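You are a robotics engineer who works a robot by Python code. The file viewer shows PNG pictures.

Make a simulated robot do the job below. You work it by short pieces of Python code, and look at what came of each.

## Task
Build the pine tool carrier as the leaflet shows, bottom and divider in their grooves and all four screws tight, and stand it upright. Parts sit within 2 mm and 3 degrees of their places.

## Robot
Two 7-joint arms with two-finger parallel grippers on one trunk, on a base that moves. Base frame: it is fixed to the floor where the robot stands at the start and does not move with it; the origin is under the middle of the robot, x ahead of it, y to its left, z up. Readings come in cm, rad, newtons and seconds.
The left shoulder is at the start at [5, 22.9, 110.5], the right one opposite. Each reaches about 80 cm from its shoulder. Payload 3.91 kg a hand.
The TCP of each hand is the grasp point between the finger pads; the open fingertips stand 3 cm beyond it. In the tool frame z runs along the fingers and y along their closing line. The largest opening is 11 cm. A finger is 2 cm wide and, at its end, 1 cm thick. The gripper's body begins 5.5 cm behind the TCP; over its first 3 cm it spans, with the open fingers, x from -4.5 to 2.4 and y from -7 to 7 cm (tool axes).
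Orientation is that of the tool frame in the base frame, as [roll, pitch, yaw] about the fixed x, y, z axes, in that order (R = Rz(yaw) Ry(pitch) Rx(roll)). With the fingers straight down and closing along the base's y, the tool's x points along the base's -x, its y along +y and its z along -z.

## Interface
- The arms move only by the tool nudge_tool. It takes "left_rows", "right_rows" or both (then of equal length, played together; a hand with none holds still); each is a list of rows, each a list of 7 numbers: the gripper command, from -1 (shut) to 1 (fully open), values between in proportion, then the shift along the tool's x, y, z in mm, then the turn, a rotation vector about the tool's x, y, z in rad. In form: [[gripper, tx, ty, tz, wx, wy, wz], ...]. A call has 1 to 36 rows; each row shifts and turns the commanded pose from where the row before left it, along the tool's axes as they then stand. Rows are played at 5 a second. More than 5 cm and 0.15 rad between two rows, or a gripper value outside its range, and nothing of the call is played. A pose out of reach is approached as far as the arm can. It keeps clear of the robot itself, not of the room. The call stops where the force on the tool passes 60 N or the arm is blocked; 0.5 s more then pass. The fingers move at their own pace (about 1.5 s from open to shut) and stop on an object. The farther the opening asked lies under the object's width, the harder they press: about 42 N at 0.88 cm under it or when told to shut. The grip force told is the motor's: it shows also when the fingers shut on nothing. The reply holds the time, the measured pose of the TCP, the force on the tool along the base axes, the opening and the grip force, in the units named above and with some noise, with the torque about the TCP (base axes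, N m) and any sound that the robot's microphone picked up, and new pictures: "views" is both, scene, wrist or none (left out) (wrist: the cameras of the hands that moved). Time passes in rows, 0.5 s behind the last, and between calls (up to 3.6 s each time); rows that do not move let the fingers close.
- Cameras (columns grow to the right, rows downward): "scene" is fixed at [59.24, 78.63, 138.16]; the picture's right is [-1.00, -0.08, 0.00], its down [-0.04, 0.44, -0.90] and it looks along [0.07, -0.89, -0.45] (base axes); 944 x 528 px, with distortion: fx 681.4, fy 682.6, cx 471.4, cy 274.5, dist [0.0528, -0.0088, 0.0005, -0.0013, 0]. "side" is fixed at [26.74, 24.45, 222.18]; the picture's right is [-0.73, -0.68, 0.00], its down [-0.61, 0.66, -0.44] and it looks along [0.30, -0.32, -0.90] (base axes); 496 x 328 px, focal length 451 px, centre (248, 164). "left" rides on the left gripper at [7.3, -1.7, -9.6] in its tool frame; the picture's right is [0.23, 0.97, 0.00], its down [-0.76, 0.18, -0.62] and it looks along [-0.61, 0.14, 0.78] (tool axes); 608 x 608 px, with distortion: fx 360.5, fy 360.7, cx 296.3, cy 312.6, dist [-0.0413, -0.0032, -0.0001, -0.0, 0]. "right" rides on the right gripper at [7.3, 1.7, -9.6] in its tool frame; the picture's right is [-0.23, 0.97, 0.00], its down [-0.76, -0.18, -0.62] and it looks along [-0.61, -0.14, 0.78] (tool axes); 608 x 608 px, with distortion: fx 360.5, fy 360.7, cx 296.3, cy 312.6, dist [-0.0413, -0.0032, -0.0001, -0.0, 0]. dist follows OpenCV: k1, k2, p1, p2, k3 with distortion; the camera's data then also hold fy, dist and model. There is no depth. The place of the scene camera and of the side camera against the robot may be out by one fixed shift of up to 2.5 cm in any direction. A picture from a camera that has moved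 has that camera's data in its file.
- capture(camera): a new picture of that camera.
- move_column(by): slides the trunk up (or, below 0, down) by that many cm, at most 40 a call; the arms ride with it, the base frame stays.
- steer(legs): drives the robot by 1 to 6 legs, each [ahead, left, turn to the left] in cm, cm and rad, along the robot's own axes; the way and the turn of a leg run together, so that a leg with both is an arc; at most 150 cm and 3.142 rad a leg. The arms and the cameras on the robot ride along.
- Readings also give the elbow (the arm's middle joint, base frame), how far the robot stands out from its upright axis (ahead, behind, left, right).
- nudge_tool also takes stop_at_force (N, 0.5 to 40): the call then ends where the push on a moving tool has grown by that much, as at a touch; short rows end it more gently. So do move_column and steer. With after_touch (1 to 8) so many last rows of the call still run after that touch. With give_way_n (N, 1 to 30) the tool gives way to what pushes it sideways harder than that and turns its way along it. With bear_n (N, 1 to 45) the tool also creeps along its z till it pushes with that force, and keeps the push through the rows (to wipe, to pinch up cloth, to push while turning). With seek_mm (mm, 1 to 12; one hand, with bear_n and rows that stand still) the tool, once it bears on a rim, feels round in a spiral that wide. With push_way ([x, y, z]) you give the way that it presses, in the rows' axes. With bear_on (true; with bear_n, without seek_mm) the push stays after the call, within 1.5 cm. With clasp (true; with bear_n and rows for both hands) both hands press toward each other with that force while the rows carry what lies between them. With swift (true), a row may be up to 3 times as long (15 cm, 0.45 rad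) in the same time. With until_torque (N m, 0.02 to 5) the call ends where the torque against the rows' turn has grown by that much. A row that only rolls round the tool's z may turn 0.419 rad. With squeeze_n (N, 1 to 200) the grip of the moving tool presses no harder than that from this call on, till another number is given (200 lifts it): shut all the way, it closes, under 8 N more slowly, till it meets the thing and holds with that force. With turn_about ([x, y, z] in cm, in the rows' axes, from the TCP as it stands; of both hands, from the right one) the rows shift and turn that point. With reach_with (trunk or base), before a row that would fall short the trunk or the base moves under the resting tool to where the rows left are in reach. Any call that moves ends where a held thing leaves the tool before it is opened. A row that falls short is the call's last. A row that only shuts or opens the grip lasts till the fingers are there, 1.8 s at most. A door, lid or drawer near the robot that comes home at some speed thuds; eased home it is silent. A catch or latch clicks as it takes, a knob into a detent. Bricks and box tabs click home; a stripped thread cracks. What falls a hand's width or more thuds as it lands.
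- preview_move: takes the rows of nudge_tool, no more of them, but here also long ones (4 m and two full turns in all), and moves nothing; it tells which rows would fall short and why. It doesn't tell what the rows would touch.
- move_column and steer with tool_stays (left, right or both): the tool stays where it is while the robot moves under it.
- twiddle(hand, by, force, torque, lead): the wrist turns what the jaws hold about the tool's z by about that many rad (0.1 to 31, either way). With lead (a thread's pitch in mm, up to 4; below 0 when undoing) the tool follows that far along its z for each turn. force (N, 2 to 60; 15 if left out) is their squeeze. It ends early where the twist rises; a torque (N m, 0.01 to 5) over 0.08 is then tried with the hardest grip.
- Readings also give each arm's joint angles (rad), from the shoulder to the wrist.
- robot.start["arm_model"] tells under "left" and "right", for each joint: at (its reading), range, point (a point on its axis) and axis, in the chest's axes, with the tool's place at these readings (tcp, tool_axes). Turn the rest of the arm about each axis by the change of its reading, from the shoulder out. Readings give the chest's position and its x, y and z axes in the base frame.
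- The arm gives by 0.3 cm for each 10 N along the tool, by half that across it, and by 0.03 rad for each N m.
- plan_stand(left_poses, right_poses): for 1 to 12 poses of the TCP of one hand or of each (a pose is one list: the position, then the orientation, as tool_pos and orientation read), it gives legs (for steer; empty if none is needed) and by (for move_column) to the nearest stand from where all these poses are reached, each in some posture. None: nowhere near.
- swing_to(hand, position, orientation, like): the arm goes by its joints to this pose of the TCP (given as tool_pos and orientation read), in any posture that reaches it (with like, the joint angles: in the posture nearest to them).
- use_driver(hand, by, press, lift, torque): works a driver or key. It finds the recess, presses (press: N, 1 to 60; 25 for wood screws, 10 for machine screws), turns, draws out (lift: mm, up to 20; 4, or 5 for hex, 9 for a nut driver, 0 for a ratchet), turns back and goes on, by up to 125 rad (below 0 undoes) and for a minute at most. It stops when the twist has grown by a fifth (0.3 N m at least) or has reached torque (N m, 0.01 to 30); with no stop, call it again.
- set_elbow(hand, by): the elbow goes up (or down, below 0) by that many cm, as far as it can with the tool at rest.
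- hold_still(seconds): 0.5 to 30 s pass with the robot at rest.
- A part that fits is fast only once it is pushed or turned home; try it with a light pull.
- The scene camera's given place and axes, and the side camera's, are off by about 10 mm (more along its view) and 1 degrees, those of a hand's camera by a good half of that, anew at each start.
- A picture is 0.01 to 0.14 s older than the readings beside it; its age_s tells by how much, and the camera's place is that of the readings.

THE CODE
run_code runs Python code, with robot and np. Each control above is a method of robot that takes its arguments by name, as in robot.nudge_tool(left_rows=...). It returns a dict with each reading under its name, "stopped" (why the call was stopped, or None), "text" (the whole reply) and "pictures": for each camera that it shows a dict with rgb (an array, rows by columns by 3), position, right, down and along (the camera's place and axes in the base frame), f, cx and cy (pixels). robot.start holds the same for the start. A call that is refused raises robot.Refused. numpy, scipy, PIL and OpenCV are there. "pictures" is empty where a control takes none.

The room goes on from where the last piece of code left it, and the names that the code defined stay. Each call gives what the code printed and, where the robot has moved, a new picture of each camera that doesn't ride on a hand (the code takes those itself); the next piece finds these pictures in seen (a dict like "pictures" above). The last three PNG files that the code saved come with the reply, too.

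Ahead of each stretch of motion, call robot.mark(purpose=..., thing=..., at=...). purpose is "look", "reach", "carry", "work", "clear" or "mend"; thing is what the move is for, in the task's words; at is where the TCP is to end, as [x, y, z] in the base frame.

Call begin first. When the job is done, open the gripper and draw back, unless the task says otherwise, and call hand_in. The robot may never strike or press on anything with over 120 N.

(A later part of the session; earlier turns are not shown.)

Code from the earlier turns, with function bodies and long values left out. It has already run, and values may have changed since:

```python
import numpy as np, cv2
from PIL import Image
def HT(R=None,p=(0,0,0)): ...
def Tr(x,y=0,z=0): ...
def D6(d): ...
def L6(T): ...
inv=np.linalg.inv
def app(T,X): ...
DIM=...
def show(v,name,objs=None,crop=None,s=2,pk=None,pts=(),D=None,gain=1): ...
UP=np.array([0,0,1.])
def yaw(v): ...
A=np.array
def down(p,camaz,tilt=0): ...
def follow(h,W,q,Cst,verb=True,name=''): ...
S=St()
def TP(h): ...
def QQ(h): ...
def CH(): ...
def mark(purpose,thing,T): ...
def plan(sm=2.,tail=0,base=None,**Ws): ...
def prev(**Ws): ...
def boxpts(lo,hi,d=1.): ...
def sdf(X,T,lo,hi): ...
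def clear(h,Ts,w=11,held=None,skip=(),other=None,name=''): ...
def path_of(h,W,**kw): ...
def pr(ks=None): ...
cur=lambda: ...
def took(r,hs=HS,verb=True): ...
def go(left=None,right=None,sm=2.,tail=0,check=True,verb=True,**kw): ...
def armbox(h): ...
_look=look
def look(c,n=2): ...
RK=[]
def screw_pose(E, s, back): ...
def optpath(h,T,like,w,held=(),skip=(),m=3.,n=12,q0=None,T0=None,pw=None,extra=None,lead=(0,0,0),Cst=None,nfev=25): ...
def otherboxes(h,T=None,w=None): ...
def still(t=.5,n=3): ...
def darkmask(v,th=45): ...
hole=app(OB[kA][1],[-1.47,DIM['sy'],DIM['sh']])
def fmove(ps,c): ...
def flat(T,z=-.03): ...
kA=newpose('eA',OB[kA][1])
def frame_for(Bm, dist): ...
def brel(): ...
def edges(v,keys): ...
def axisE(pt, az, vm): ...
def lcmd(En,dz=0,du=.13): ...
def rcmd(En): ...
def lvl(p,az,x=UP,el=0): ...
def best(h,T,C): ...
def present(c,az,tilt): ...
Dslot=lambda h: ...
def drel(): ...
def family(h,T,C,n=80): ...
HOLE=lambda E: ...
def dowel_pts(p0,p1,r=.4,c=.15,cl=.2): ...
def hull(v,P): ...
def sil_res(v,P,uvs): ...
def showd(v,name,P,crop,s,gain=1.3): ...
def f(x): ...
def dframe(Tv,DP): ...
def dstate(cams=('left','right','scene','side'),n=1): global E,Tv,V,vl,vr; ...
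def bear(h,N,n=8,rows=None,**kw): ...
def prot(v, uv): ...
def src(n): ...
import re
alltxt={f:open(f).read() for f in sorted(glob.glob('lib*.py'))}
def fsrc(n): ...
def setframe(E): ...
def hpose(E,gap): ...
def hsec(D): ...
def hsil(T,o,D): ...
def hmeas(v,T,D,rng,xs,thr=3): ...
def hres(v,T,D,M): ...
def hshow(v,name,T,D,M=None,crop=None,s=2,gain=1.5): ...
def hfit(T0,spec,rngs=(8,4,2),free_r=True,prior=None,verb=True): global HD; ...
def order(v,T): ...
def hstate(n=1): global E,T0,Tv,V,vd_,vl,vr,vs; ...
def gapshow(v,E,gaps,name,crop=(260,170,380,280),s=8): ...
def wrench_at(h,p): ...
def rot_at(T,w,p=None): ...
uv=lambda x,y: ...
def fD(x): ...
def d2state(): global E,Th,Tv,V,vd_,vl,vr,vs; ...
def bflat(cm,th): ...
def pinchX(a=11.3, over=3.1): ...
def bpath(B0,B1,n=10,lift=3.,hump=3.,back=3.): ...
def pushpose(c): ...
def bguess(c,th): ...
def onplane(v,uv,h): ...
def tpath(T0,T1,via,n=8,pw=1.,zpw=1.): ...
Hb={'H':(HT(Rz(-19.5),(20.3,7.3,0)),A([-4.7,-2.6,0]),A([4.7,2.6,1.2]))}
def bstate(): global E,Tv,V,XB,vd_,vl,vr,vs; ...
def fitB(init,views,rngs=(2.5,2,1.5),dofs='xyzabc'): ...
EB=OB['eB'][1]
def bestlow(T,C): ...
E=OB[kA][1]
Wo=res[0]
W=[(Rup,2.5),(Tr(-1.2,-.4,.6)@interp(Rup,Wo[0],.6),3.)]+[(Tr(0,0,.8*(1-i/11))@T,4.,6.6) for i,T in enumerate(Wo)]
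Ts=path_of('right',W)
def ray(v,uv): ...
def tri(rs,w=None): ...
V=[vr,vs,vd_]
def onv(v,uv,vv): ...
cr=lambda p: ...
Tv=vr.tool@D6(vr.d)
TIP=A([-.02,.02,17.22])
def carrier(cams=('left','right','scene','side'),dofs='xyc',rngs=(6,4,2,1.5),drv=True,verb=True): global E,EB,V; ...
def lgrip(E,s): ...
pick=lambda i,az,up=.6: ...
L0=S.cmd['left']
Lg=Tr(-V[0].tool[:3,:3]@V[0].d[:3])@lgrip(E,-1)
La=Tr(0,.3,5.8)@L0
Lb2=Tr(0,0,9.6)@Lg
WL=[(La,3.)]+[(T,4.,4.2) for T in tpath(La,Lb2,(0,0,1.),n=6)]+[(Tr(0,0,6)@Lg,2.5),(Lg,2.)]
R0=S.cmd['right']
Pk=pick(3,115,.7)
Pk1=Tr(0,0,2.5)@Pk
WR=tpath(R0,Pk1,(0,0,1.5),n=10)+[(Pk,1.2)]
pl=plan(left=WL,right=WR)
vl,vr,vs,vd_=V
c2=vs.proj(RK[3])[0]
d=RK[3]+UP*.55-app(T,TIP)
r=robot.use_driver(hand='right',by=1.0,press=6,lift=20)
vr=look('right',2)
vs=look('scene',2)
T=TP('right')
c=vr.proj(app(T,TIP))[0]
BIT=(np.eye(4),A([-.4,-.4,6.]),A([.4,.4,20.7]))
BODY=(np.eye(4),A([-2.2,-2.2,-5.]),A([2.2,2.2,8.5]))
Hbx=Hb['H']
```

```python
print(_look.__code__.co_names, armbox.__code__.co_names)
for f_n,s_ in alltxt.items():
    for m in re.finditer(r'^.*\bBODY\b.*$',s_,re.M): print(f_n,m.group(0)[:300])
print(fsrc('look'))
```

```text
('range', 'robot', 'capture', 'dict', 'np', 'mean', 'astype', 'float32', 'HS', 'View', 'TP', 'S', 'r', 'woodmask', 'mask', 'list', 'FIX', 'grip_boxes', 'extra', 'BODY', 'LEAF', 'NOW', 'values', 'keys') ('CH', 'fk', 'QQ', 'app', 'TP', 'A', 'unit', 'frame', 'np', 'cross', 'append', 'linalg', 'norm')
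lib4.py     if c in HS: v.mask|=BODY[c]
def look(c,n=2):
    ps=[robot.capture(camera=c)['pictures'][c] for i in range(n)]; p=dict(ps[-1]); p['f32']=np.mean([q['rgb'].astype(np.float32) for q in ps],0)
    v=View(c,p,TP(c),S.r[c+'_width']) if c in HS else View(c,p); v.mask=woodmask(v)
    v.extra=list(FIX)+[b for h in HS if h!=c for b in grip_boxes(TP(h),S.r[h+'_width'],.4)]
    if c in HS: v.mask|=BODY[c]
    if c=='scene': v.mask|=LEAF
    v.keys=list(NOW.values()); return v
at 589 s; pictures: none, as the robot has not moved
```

```python
DBODY=(np.eye(4),A([-2.2,-2.2,-5.]),A([2.2,2.2,8.5]))
yy,xx=np.mgrid[:608,:608]
BODY={'left':yy>377+(460-377)*xx/608-8,'right':yy>445+(355-445)*xx/608-8}
carrier(('left','scene','side'),verb=False); pr([kA,'eB'])
R0=S.cmd['right']; Rl=Tr(0,0,1.5)@R0
Sp=screw_pose(EB,1,3.3+.7); Sp0=Sp@Tr(0,0,-1.2)
Wo=optpath('right',Sp0,[.63,1.06,-1.3,1.47,-.13,1.17,-2.22],4.2,[BIT],m=3.5,T0=Rl,lead=(0,0,20),extra={**otherboxes('left'),'H':Hbx},nfev=60,pw=[1,1,1,1,1,1,1])
for T in Wo: print(np.round(T[:3,3],1),'point',np.round(app(T,[0,0,20.5]),1))
W=[(Rl,2.)]+[(T,3.5) for T in Wo]+[(Sp,1.)]
Ts=path_of('right',W); clear('right',Ts[2:-3],w=4.2,held=BIT); clear('right',Ts,w=4.2,held=DBODY); print('H',min(sdf(app(T,boxpts(BIT[1],BIT[2])),*Hbx).min() for T in Ts))
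Q=follow('right',[R0,Rl]+Wo+[Sp,Sp@Tr(0,0,5)],QQ('right'),CH()); prev(right=W+[Sp@Tr(0,0,5.2)])
```

```text
eA10 [21.59  46.575 -0.03 ] -90.17 up [0. 0. 1.]
eB [21.43  19.538 -0.04 ] 90.03 up [ 0.001 -0.     1.   ]
opt cost 0.92 q1 [ 0.61  1.07 -1.29  1.5  -0.11  1.13 -2.24]
[ 9.1  8.8 28.4] point [ 7.  11.   8.1]
[11.5  6.8 28.9] point [ 7.6 11.4  9.3]
[13.7  4.5 28.3] point [ 8.1 11.6  9.9]
[15.5  2.2 27. ] point [ 8.7 11.8 10.1]
[16.8 -0.1 24.9] point [ 9.3 11.8 10. ]
[17.6 -2.2 22.5] point [ 9.9 11.9  9.7]
[18.  -4.  19.7] point [10.6 12.   9.1]
[18.  -5.3 16.8] point [11.4 12.2  8.5]
[17.6 -6.2 13.9] point [12.1 12.5  7.6]
[16.9 -6.4 10.9] point [13.  13.2  6.7]
[16.  -5.9  7.8] point [13.8 14.4  5.7]
[14.7 -4.4  4.6] point [14.6 16.1  4.6]
clear right  [('held', 'rack', 1.6, 0), ('held', 'eB', 2.8, 12), ('held', 'sA', 4.4, 12), ('held', 'table', 5.0, 12), ('held', 'bot', 5.1, 12)]
clear right  [('held', 'table', 2.4, 16), ('fing', 'table', 3.6, 17), ('held', 'rack', 3.9, 16), ('fing', 'rack', 4.3, 17)]
H 2.980293860527861
 right err 0.000 jump 0.10 marg [0.88 0.86 0.84 0.36 1.71 0.56 0.74] q [ 0.6   0.98 -1.27  1.58 -0.17  0.97 -2.2 ] elbow [ -6. -33.  20.]
preview 19 rows: every row is in reach
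at 589 s; pictures: scene, side
```

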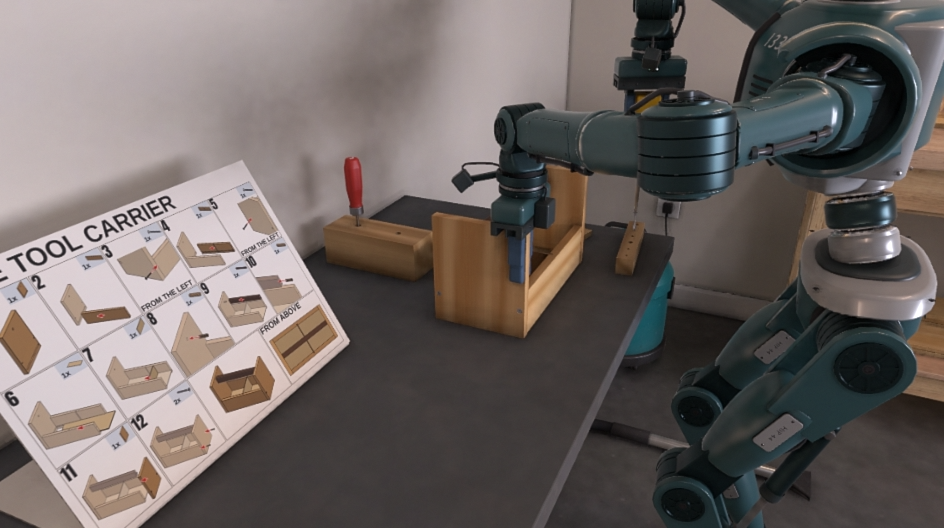

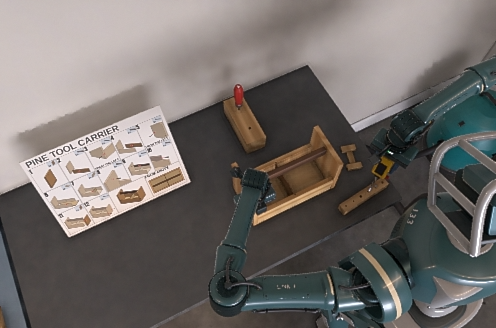

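```python
W=[(Rl,2.)]+[(T,2.6) for T in Wo]+[(Sp,1.)]
mark('carry','screw',Sp)
go(right=W)
def sstate(s):
    global vl,vr,vs,vd_,Tv,hole
    still(.5,2); carrier(); vl,vr,vs,vd_=V; Tv=vr.tool@D6(vr.d); print('d',np.round(vr.d,3))
    hole=app(EB,[-1.5,s*DIM['sy'],DIM['sh']]); pt=app(Tv,TIP+[0,0,3.3])
    print('point - hole (u,v,h)',np.round(pt-hole,3),'axis',np.round(EB[:3,:3].T@Tv[:3,2],3))
    c=vr.proj(hole)[0]; show(vr,'a.png',crop=(int(c[0])-40,int(c[1])-30,int(c[0])+40,int(c[1])+45),s=11,pts=[hole,pt,app(Tv,TIP)],gain=1.3); show(vr,'b.png',cur(),s=1.5,gain=1.2)
    c=vs.proj(hole)[0]; show(vs,'c.png',crop=(int(c[0])-25,int(c[1])-45,int(c[0])+45,int(c[1])+15),s=12,pts=[hole,pt,app(Tv,TIP)],gain=1.4)
sstate(1)
```

```text
preview 20 rows: every row is in reach
R [14.58 -3.08  4.38] err [-0.08  0.1  -0.19] [-0.002 -0.001 -0.002] F [-0.3  0.8 -3.3] M [-0.06 -0.02 -0.02] w 4.17 42.3 q [ 0.77  1.07 -1.52  1.52  0.    1.09 -2.33]
{'left': array([-0.8,  1. ,  0.4]), 'right': array([ 0. , -0.2, -3.9])}
fit [('left', 287, 0.08), ('right', 106, 0.13), ('scene', 144, 0.27), ('side', 99, 0.12)]
eA10 [21.575 46.611 -0.03 ] -90.15 up [0. 0. 1.]
   sd xyc [0.017 0.028 0.001]
d [-0.071 -0.004 -0.107 -0.    -0.    -0.   ]
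point - hole (u,v,h) [-0.092 -0.769 -0.331] axis [ 1.     0.001 -0.003]
at 595 s; pictures: scene, side, a.png, b.png, c.png
```

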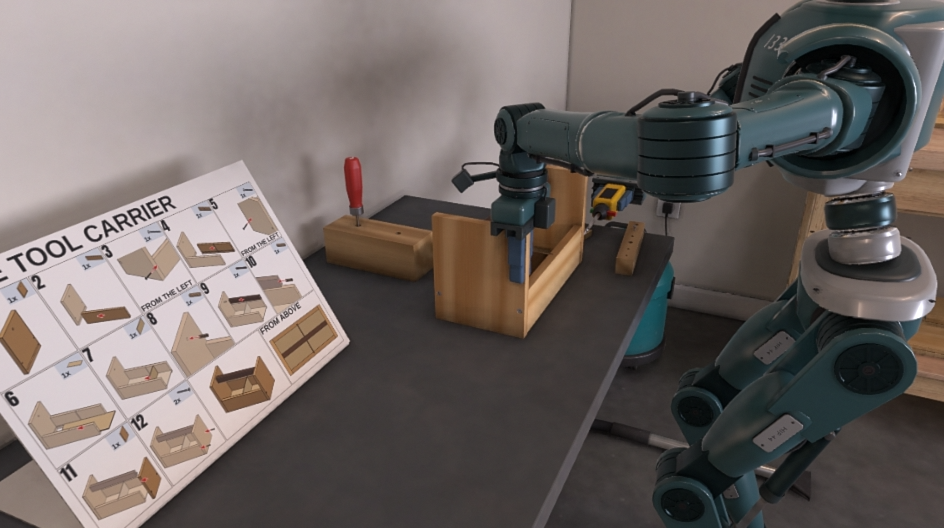

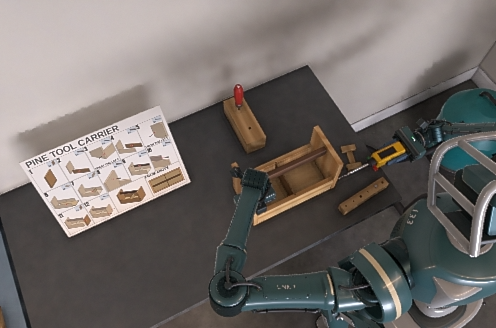

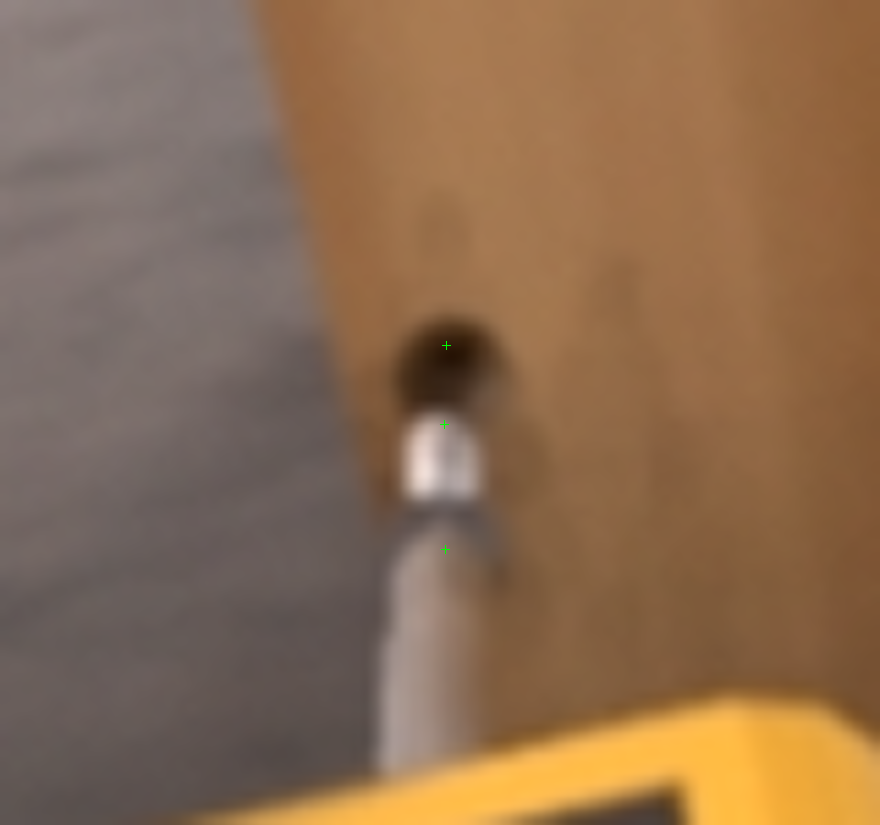

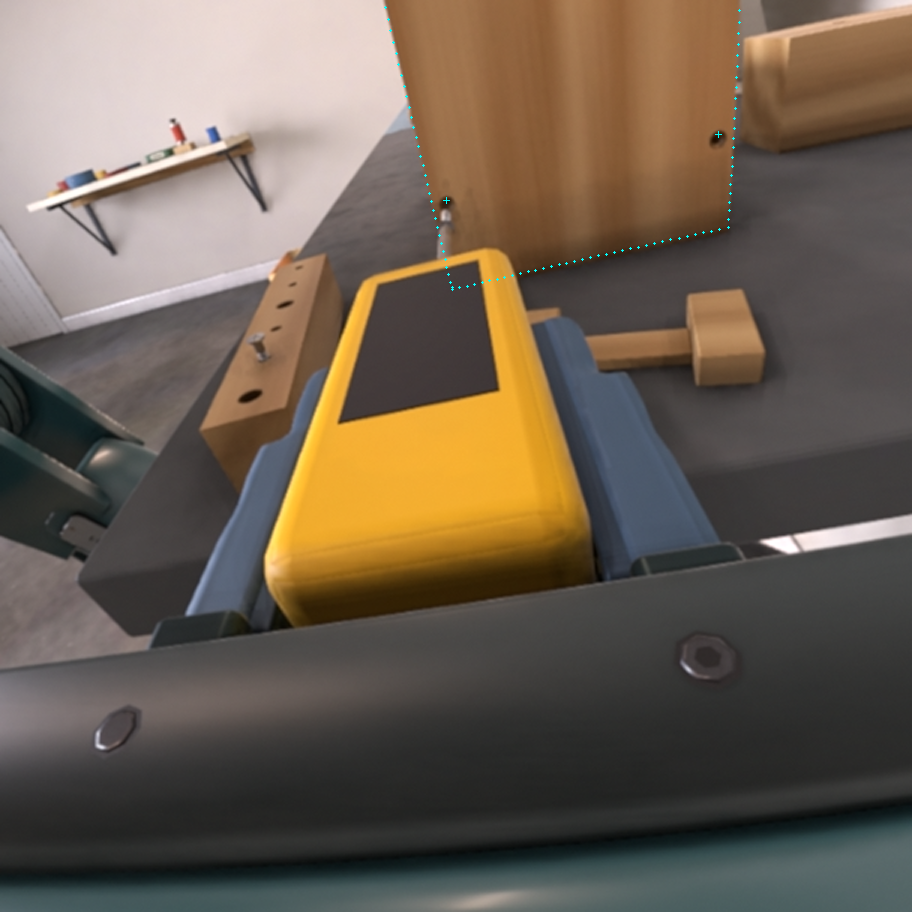

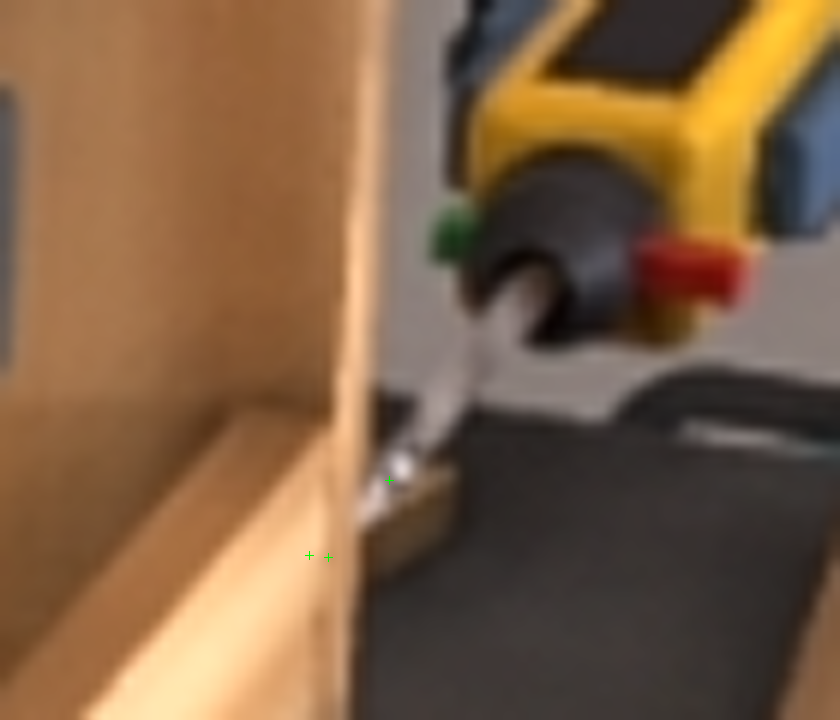

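```python
def circ(v,B,s,x,r,h=None):
    t=np.linspace(0,2*np.pi,50); return v.proj(app(B,np.c_[np.full(50,x),s*DIM['sy']+r*np.cos(t),(h or DIM['sh'])+r*np.sin(t)]))
def holeshow(v,s,name,half=22,sc=20,gain=1.5):
    c=v.proj(app(EB,[-1.5,s*DIM['sy'],DIM['sh']]))[0]; x0,y0=int(c[0])-half,int(c[1])-half
    a=show(v,None,crop=(x0,y0,x0+2*half,y0+2*half),s=sc,gain=gain)
    for x,r,col in((-1.5,.45,(0,255,0)),(-1.27,.22,(0,255,255))): cv2.polylines(a,[((circ(v,EB,s,x,r)-[x0,y0]+.5)*sc-.5).round().astype(np.int32)],True,col,1)
    Image.fromarray(a).save(name)
holeshow(vr,-1,'a.png'); holeshow(vr,1,'b.png'); show(vr,'c.png',cur(),crop=(250,0,520,210),s=4,gain=1.5,pk=vr.pk)
```

```text
at 595 s; pictures: a.png, b.png, c.png
```

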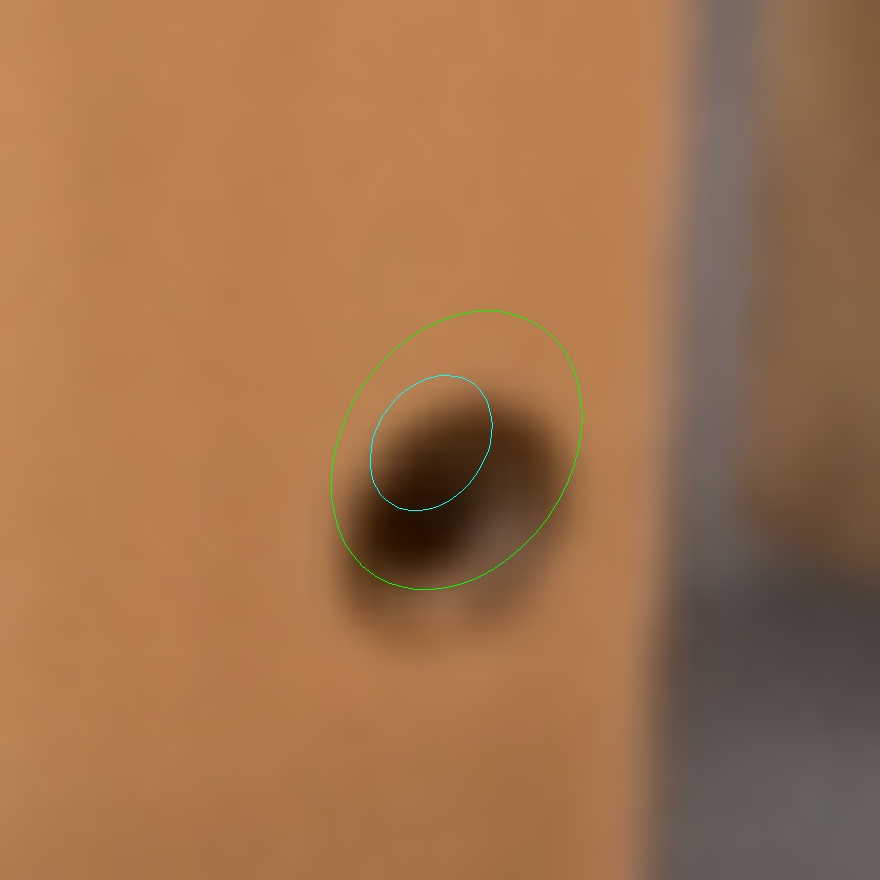

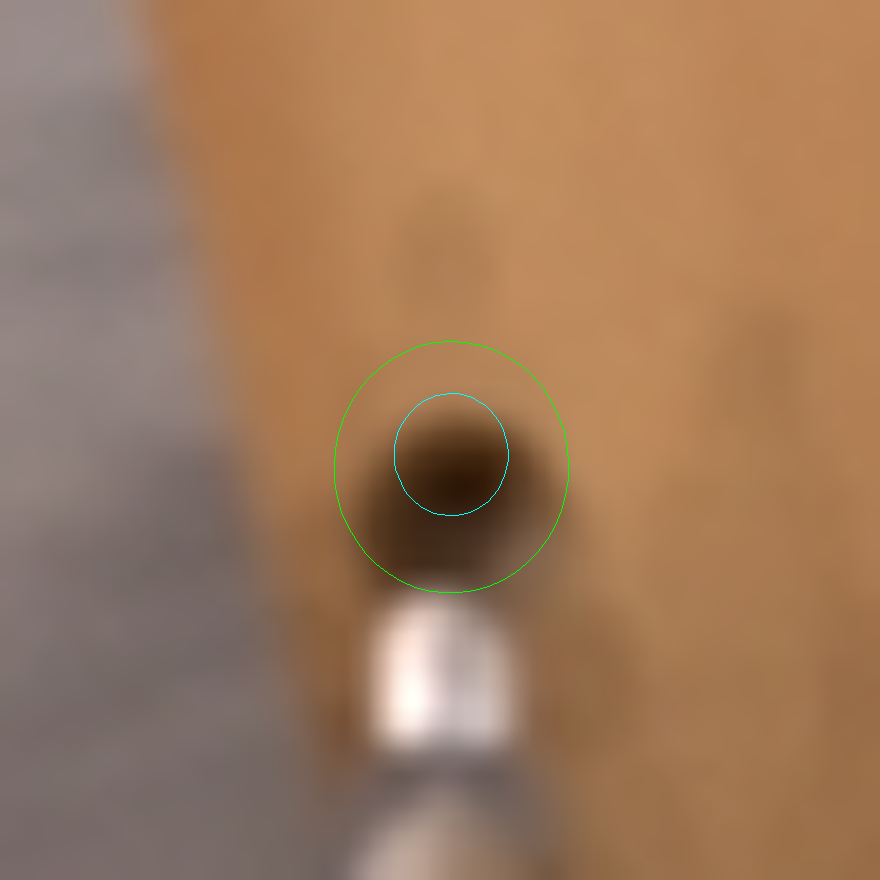

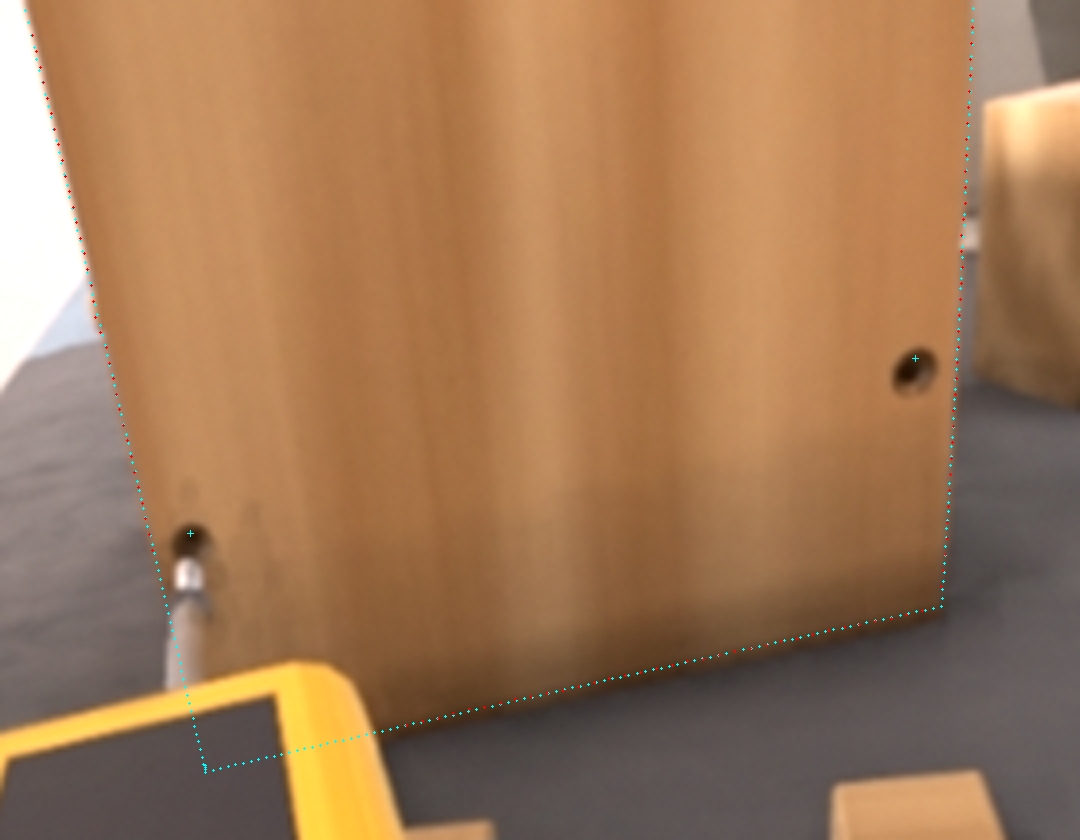

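```python
c=vr.proj(hole)[0]; uvh=A([int(c[0])-22,int(c[1])-22])+(A([468,530])+.5)/20-.5
o,dr=ray(vr,uvh); Ti=inv(Tv); ol=app(Ti,o); dl=Ti[:3,:3]@dr; zl=app(Ti,hole)[2]; print('hole in tool',np.round(ol+dl*(zl-ol[2])/dl[2]-TIP,3))
T0=TP('right'); L0=TP('left')
mark('work','screw',T0@Tr(0,0,4.3))
r=robot.use_driver(hand='right',by=125,press=25,lift=15); S.cmd.pop('right'); took(r); S.cmd['right']=TP('right')
print('right went',np.round(L6(inv(T0)@TP('right')),3),'left went',np.round(TP('left')[:3,3]-L0[:3,3],2))
vr=look('right',2); vs=look('scene',2); show(vr,'a.png',crop=(230,60,380,200),s=6,gain=1.3); show(vs,'c.png',crop=(420,140,660,360),s=4,gain=1.3)
```

```text
hole in tool [0.1   0.106 4.068]
STOP: the driver has come to a stand: the screw is home, or wants a harder push {'turned': 0.0}
L [15.22 47.52 12.7 ] err [-0.2   0.01  0.  ] [-0.003  0.005  0.015] F [ 0.1  5.5 -0.1] M [-0.04  0.09  0.25] w 1.48 41.6 q [ 1.7   1.19 -1.84  1.97 -1.58  1.42  0.74]
R [14.98  1.19  4.9 ]  F [ 0.5 -2.6 -3.3] M [-0.12 -0.08  0.05] w 4.17 42.3 q [ 0.73  1.02 -1.43  1.6  -0.07  0.94 -2.28]
right went [ 0.529  0.398  4.306 -0.014 -0.026 -0.027] left went [0.08 0.14 0.03]
at 625 s; pictures: scene, side, a.png, c.png
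```

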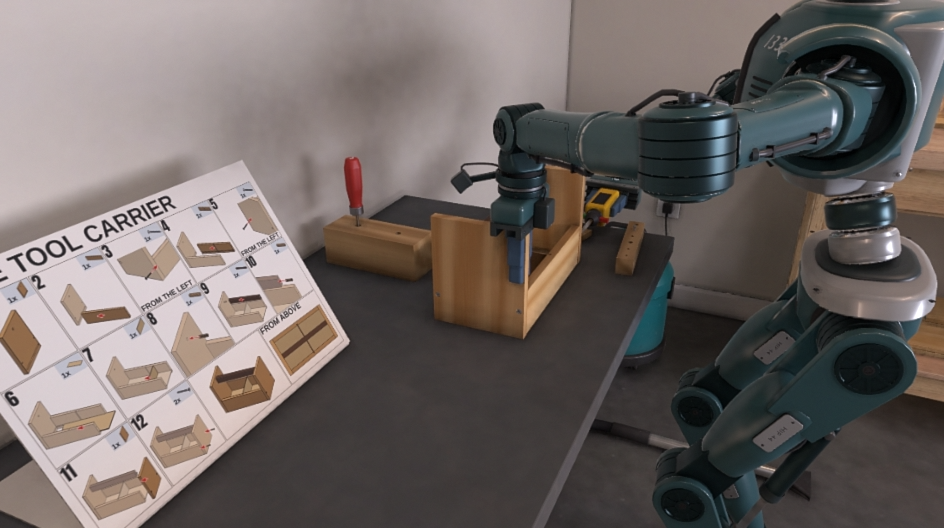

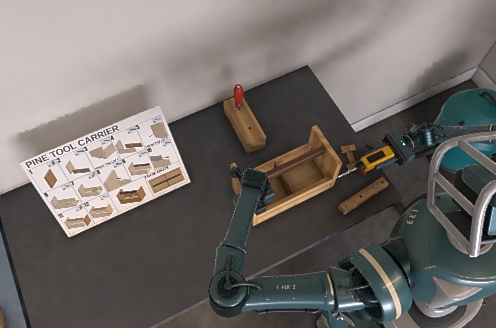

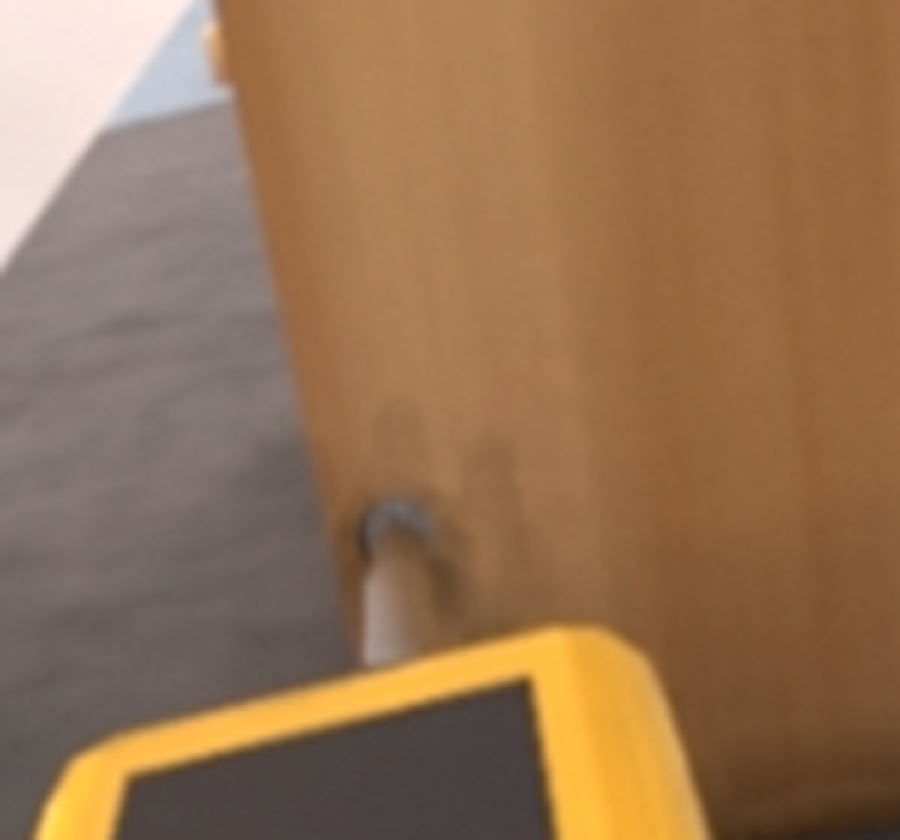

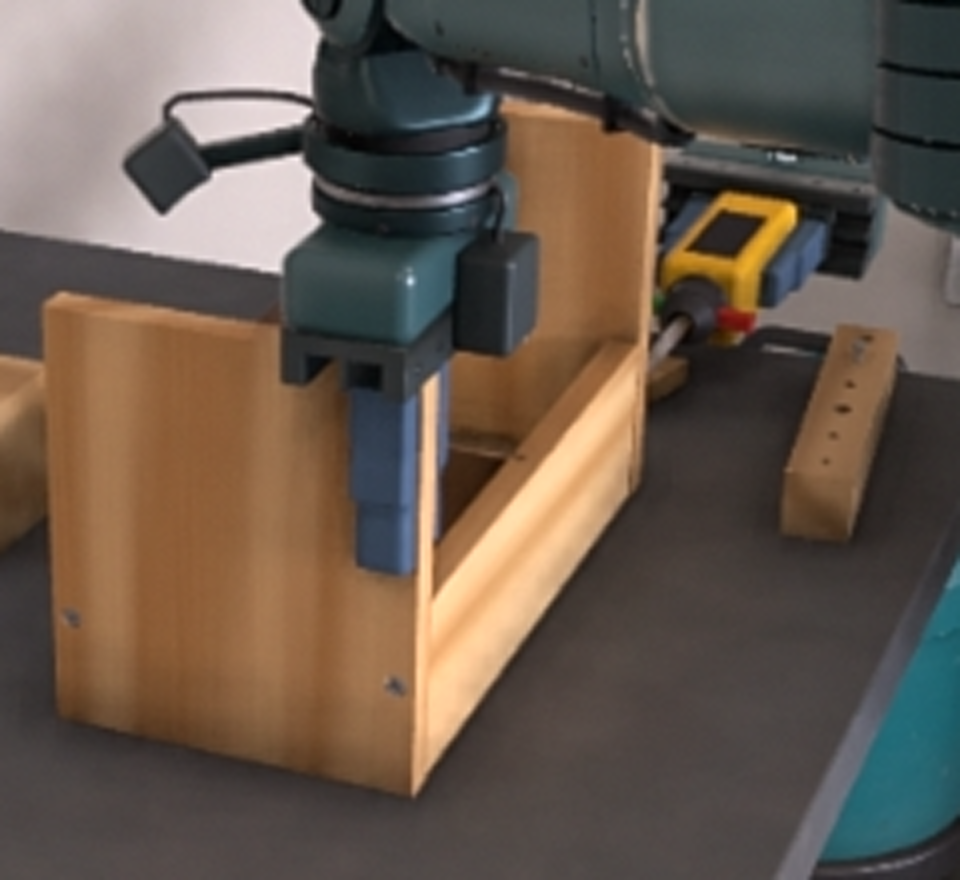

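```python
Rb=S.cmd['right']@Tr(0,0,-3.5)
mark('clear','screw',Rb)
go(right=[(Rb,1.5)])
carrier(); vl,vr,vs,vd_=V
holeshow(vr,1,'a.png'); show(vd_,'b.png',cur(),crop=(240,110,370,235),s=7,gain=1.3); show(vs,'c.png',crop=(560,215,610,275),s=15,gain=1.4)
```

```text
preview 5 rows: every row is in reach
R [14.89 -2.29  4.75] err [-0.05  0.02 -0.25] [ 0.009 -0.002  0.002] F [-0.4 -0.4 -3.2] M [-0.09  0.01 -0.02] w 4.17 42.0 q [ 0.7   1.07 -1.41  1.56 -0.06  1.04 -2.3 ]
fit [('left', 249, 0.08), ('right', 106, 0.14), ('scene', 141, 0.23), ('side', 97, 0.19)]
eA10 [21.607 46.671 -0.03 ] -89.48 up [0. 0. 1.]
   sd xyc [0.017 0.027 0.001]
at 627 s; pictures: scene, side, a.png, b.png, c.png
```

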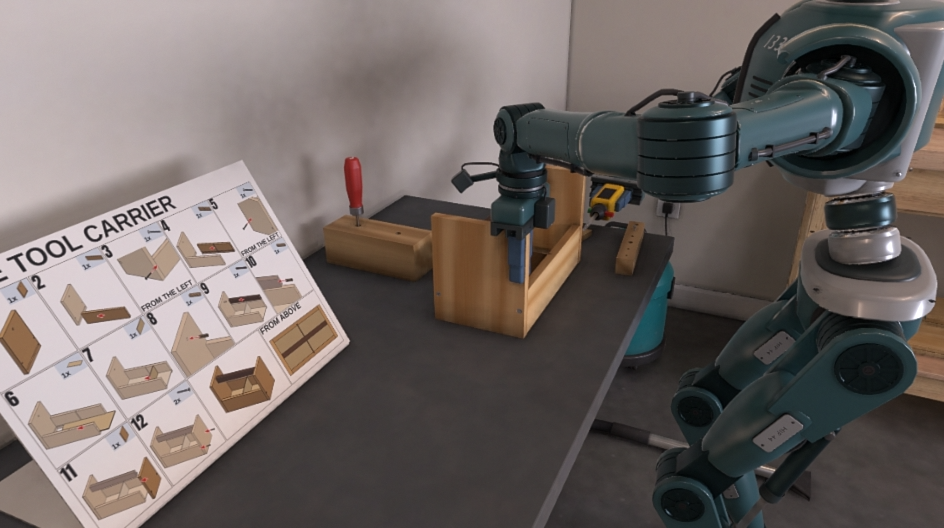

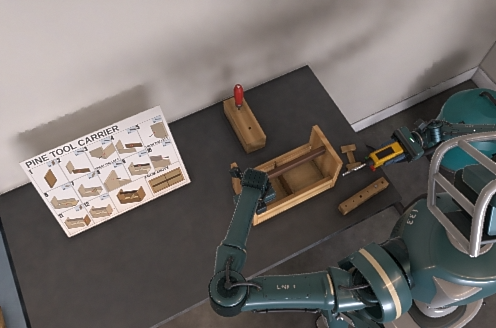

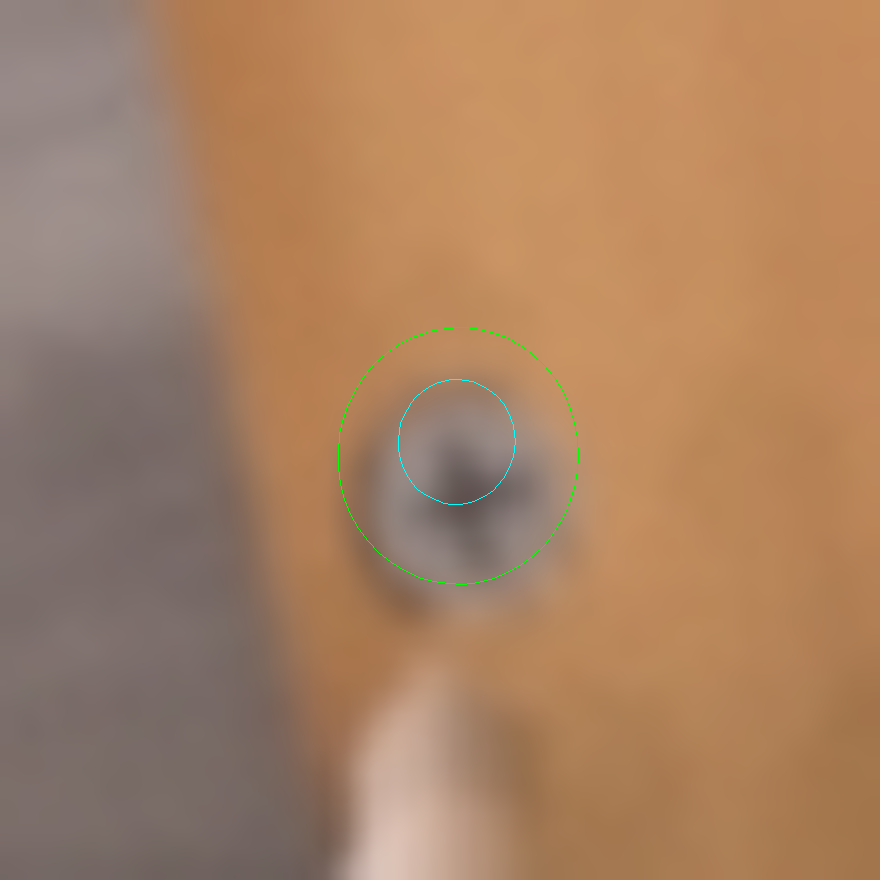

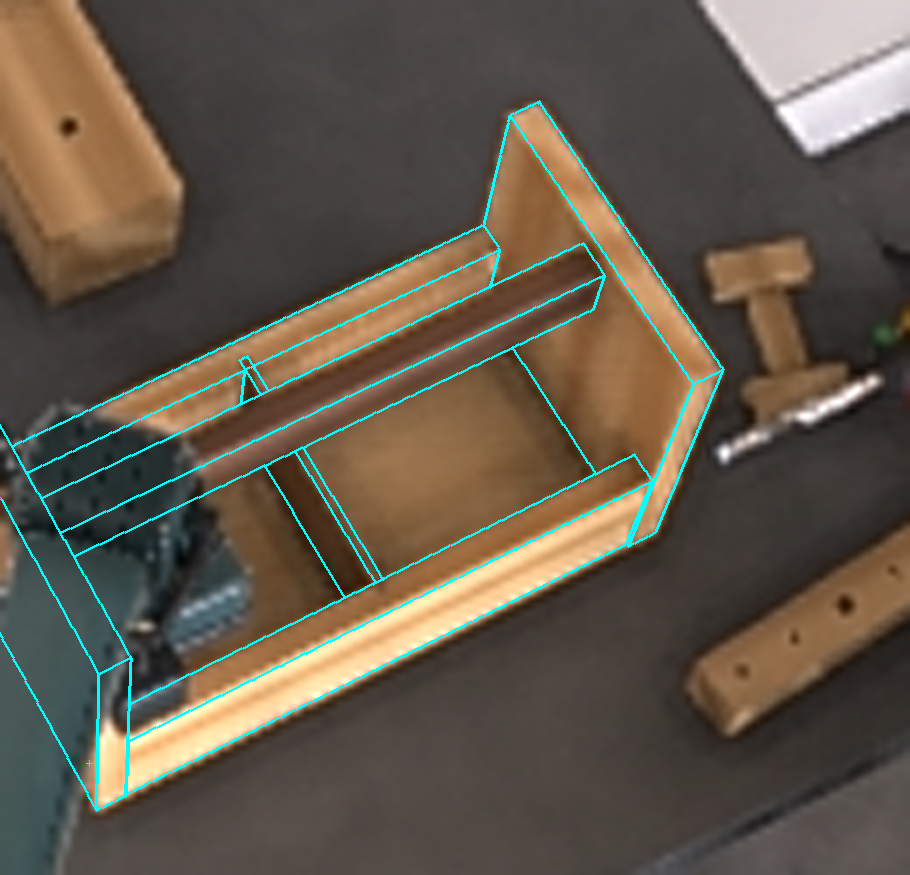

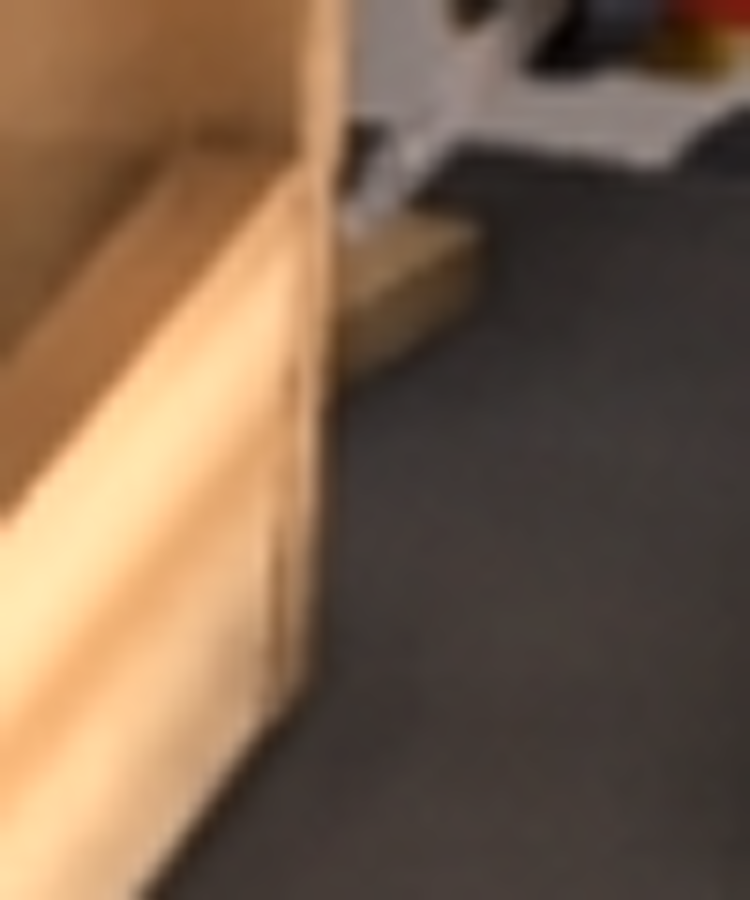

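```python
R0=S.cmd['right']; Pk=pick(4,115,.6); Pk=Tr(.1,.05,0)@Pk; Pk1=Tr(0,0,2.)@Pk
Wo=optpath('right',Pk1,[2.0,.45,-1.8,2.19,-1.24,1.32,-.31],4.2,[(np.eye(4),A([-.4,-.4,6.]),A([.4,.4,17.4]))],m=3.,lead=(0,0,17),extra={**otherboxes('left'),'H':Hbx},nfev=60)
WR=[(T,3.5) for T in Wo]+[(Pk,1.)]
L0=S.cmd['left']; Lg=Tr(.15,0,0)@Tr(-vl.tool[:3,:3]@vl.d[:3])@lgrip(E,1)
La=Tr(0,0,8.6)@HT(Lg[:3,:3],L0[:3,3]); Lb2=Tr(0,0,8.6)@Lg
WL=[(L0,-3,4.2),(Tr(0,0,-1.2)@La,3.),(Tr(2.5,0,.3)@La,3.),(Tr(-2.5,0,.3)@Lb2,3.),(Tr(0,0,-1.2)@Lb2,3.),(Lg,2.5)]
pl=plan(left=WL,right=WR)
clear('left',pl['left'][0][3:],w=4.2); clear('right',pl['right'][0][:-2],w=4.2,held=(np.eye(4),A([-.4,-.4,6]),A([.4,.4,17.2]))); clear('right',pl['right'][0],w=4.2,held=DBODY)
print([np.round(app(T,TIP),1).tolist() for T in Wo])
mark('reach','screw',Pk)
go(left=WL,right=WR)
still(.5,2); carrier(); vl,vr,vs,vd_=V; print(vl.d,vr.d); print('left in E',np.round(L6(inv(lgrip(E,1))@vl.tool@D6(vl.d)),3))
T=vr.tool@D6(vr.d); c=vr.proj(RK[4])[0]; print('tip off',np.round(app(T,TIP)-RK[4],2))
show(vr,'a.png',crop=(int(c[0])-50,int(c[1])-40,int(c[0])+50,int(c[1])+40),s=9,pts=[app(T,TIP),RK[4]],gain=1.4); show(vl,'b.png',cur(),s=1.2)
```

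```text
opt cost 0.80 q1 [ 2.06  0.56 -1.77  2.22 -1.2   1.38 -0.39]
clear left  [('body', 'eA', 0.6, 14), ('fing', 'eA', 1.2, 0), ('body', 'han', 1.8, 14), ('fing', 'han', 2.0, 6), ('fing', 'sB', 2.1, 14)]
clear right  [('held', 'rack', 0.8, 15), ('held', 'eB', 3.1, 0), ('fing', 'table', 3.8, 0), ('fing', 'rack', 4.0, 0), ('held', 'table', 4.1, 0)]
clear right  [('held', 'table', 2.5, 0), ('fing', 'table', 3.8, 0), ('fing', 'rack', 4.0, 0), ('held', 'rack', 4.3, 0)]
[[14.2, 14.7, 5.2], [13.5, 14.5, 6.0], [12.8, 14.3, 6.8], [12.1, 14.0, 7.5], [11.4, 13.6, 8.1], [10.8, 13.1, 8.6], [10.1, 12.6, 8.9], [9.5, 11.9, 9.1], [8.9, 11.1, 9.0], [8.4, 10.1, 8.6], [7.7, 8.8, 7.8], [7.0, 7.3, 6.5]]
preview 17 rows: every row is in reach
L [27.87 47.32 12.64] err [ 0.01 -0.09  0.  ] [-0.003  0.004 -0.001] F [-0.   0.9 -0.1] M [-0.03  0.02  0.  ] w 4.19 0.1 q [ 1.64  0.84 -1.78  1.41 -1.5   1.43  0.52]
R [ 6.92  7.23 21.52] err [-0.1  -0.08 -0.24] [0.01  0.003 0.001] F [ 0.5  0.6 -2.8] M [-0.01 -0.04 -0.01] w 4.17 42.0 q [ 1.96  0.58 -1.74  2.25 -1.28  1.4  -0.35]
{'left': array([-0.3,  0.4,  0.2]), 'right': array([-0. , -0.1, -3.3])}
fit [('left', 460, 0.11), ('right', 29, 0.18), ('scene', 161, 0.2), ('side', 115, 0.19)]
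eA10 [21.608 46.689 -0.03 ] -89.51 up [0. 0. 1.]
   sd xyc [0.016 0.026 0.001]
[ 0.044  0.01   0.015  0.001 -0.     0.   ] [-0.067 -0.03   0.01   0.    -0.    -0.   ]
left in E [ 0.065  0.182  0.006 -0.001 -0.004  0.001]
tip off [-0.03  0.06  0.37]
at 631 s; pictures: scene, side, a.png, b.png
```

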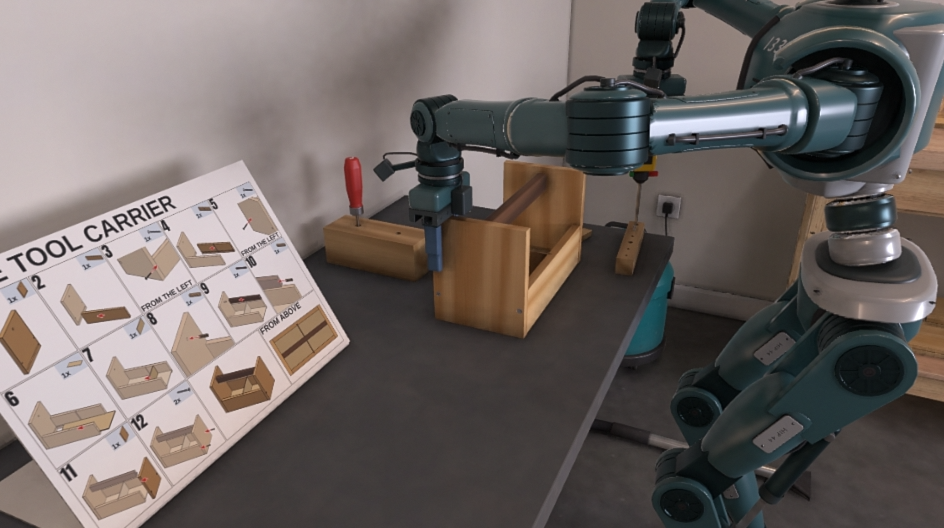

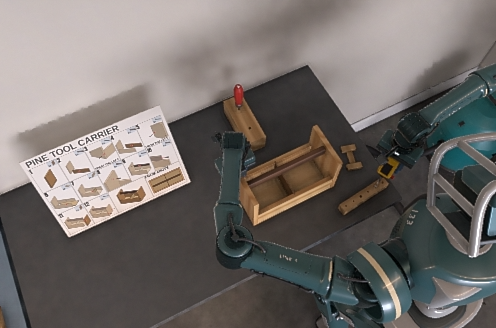

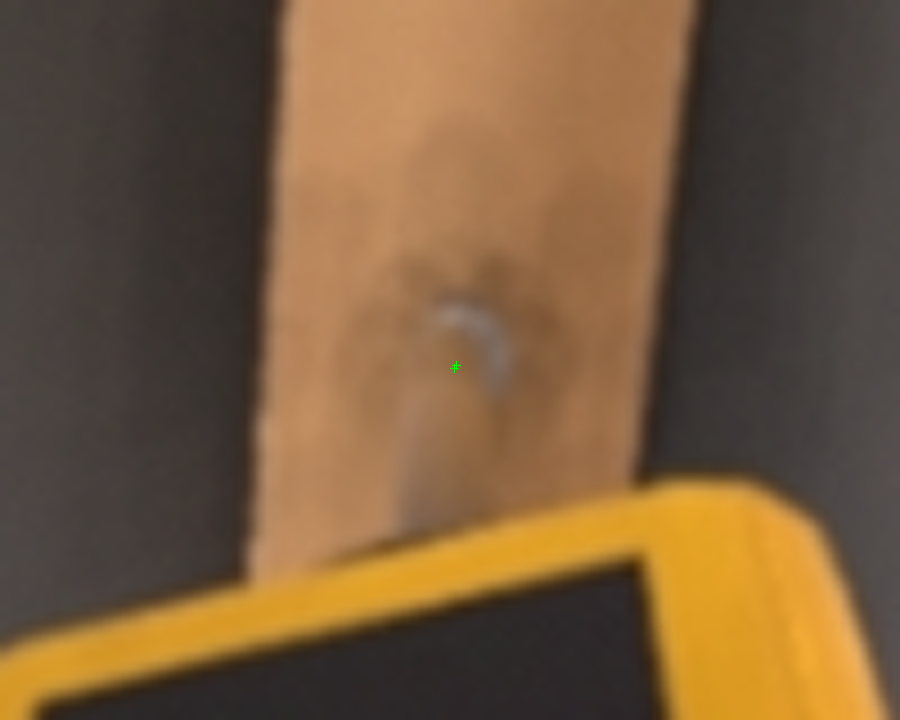

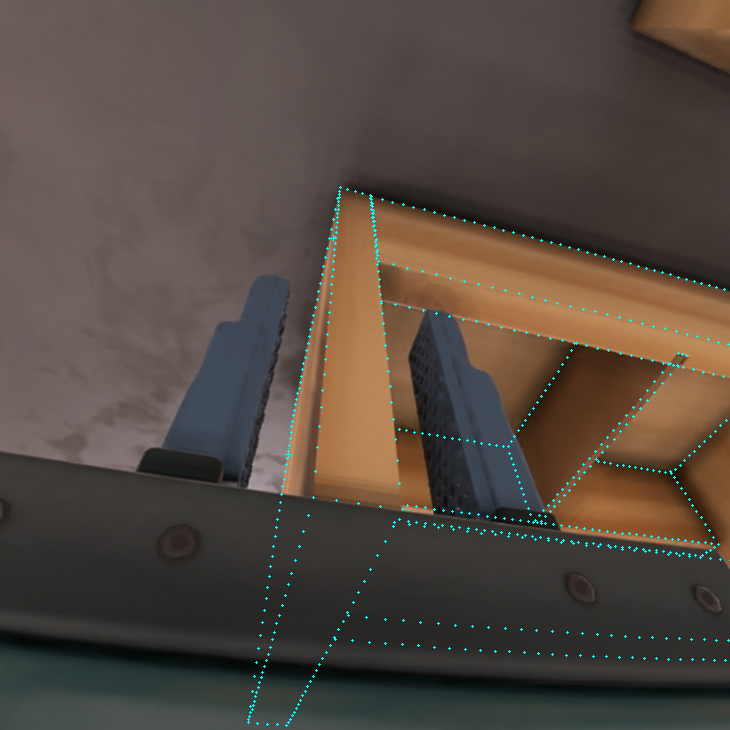

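```python
go(left=[(Tr(0,.12,0)@S.cmd['left'],-3,0.)],sm=1.,tail=2,squeeze_n=200)
mark('work','screw',TP('right'))
r=robot.use_driver(hand='right',by=1.0,press=6,lift=20); S.cmd.pop('right'); took(r); S.cmd['right']=TP('right')
vr=look('right',2); vs=look('scene',2); T=TP('right'); print(np.round(app(T,TIP),2),yaw(T[:3,0]))
c=vr.proj(app(T,TIP))[0]; show(vr,'a.png',crop=(int(c[0])-50,int(c[1])-50,int(c[0])+50,int(c[1])+40),s=8,pts=[app(T,TIP),app(T,TIP+[0,0,3.3])],gain=1.4)
c2=vs.proj(RK[4])[0]; show(vs,'c.png',crop=(int(c2[0])-20,int(c2[1])-50,int(c2[0])+20,int(c2[1])+20),s=12,pts=[app(T,TIP),app(T,TIP+[0,0,3.3])],gain=1.4)
```

```text
preview 4 rows: every row is in reach
STOP: None {'left_mean force': [2.25, -0.19, 0.29], 'right_mean force': [-0.24, 0.06, -2.88]}
L [27.74 47.45 12.61] err [-0.11 -0.07 -0.03] [0.001 0.004 0.002] F [2.4 0.  0.9] M [-0.16  0.13  0.03] w 1.46 41.7 q [ 1.64  0.85 -1.78  1.41 -1.5   1.42  0.52]
STOP: None {'left_mean force': [-0.13, 0.05, -0.01], 'right_mean force': [-0.09, -0.15, -3.18], 'turned': 0.0}
L [27.7  47.49 12.61] err [-0.15 -0.03 -0.03] [0.001 0.004 0.002] F [-0.8 -0.3 -0.2] M [ 0.    0.   -0.02] w 1.46 42.3 q [ 1.64  0.85 -1.78  1.41 -1.5   1.42  0.52]
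R [ 6.93  7.29 23.35]  F [-0.1 -0.  -2.9] M [-0.01 -0.    0.02] w 4.17 42.0 q [ 2.05  0.56 -1.77  2.22 -1.2   1.39  0.77]
[6.78 7.23 6.13] 49.00518553605424
at 671 s; pictures: scene, side, a.png, c.png
```

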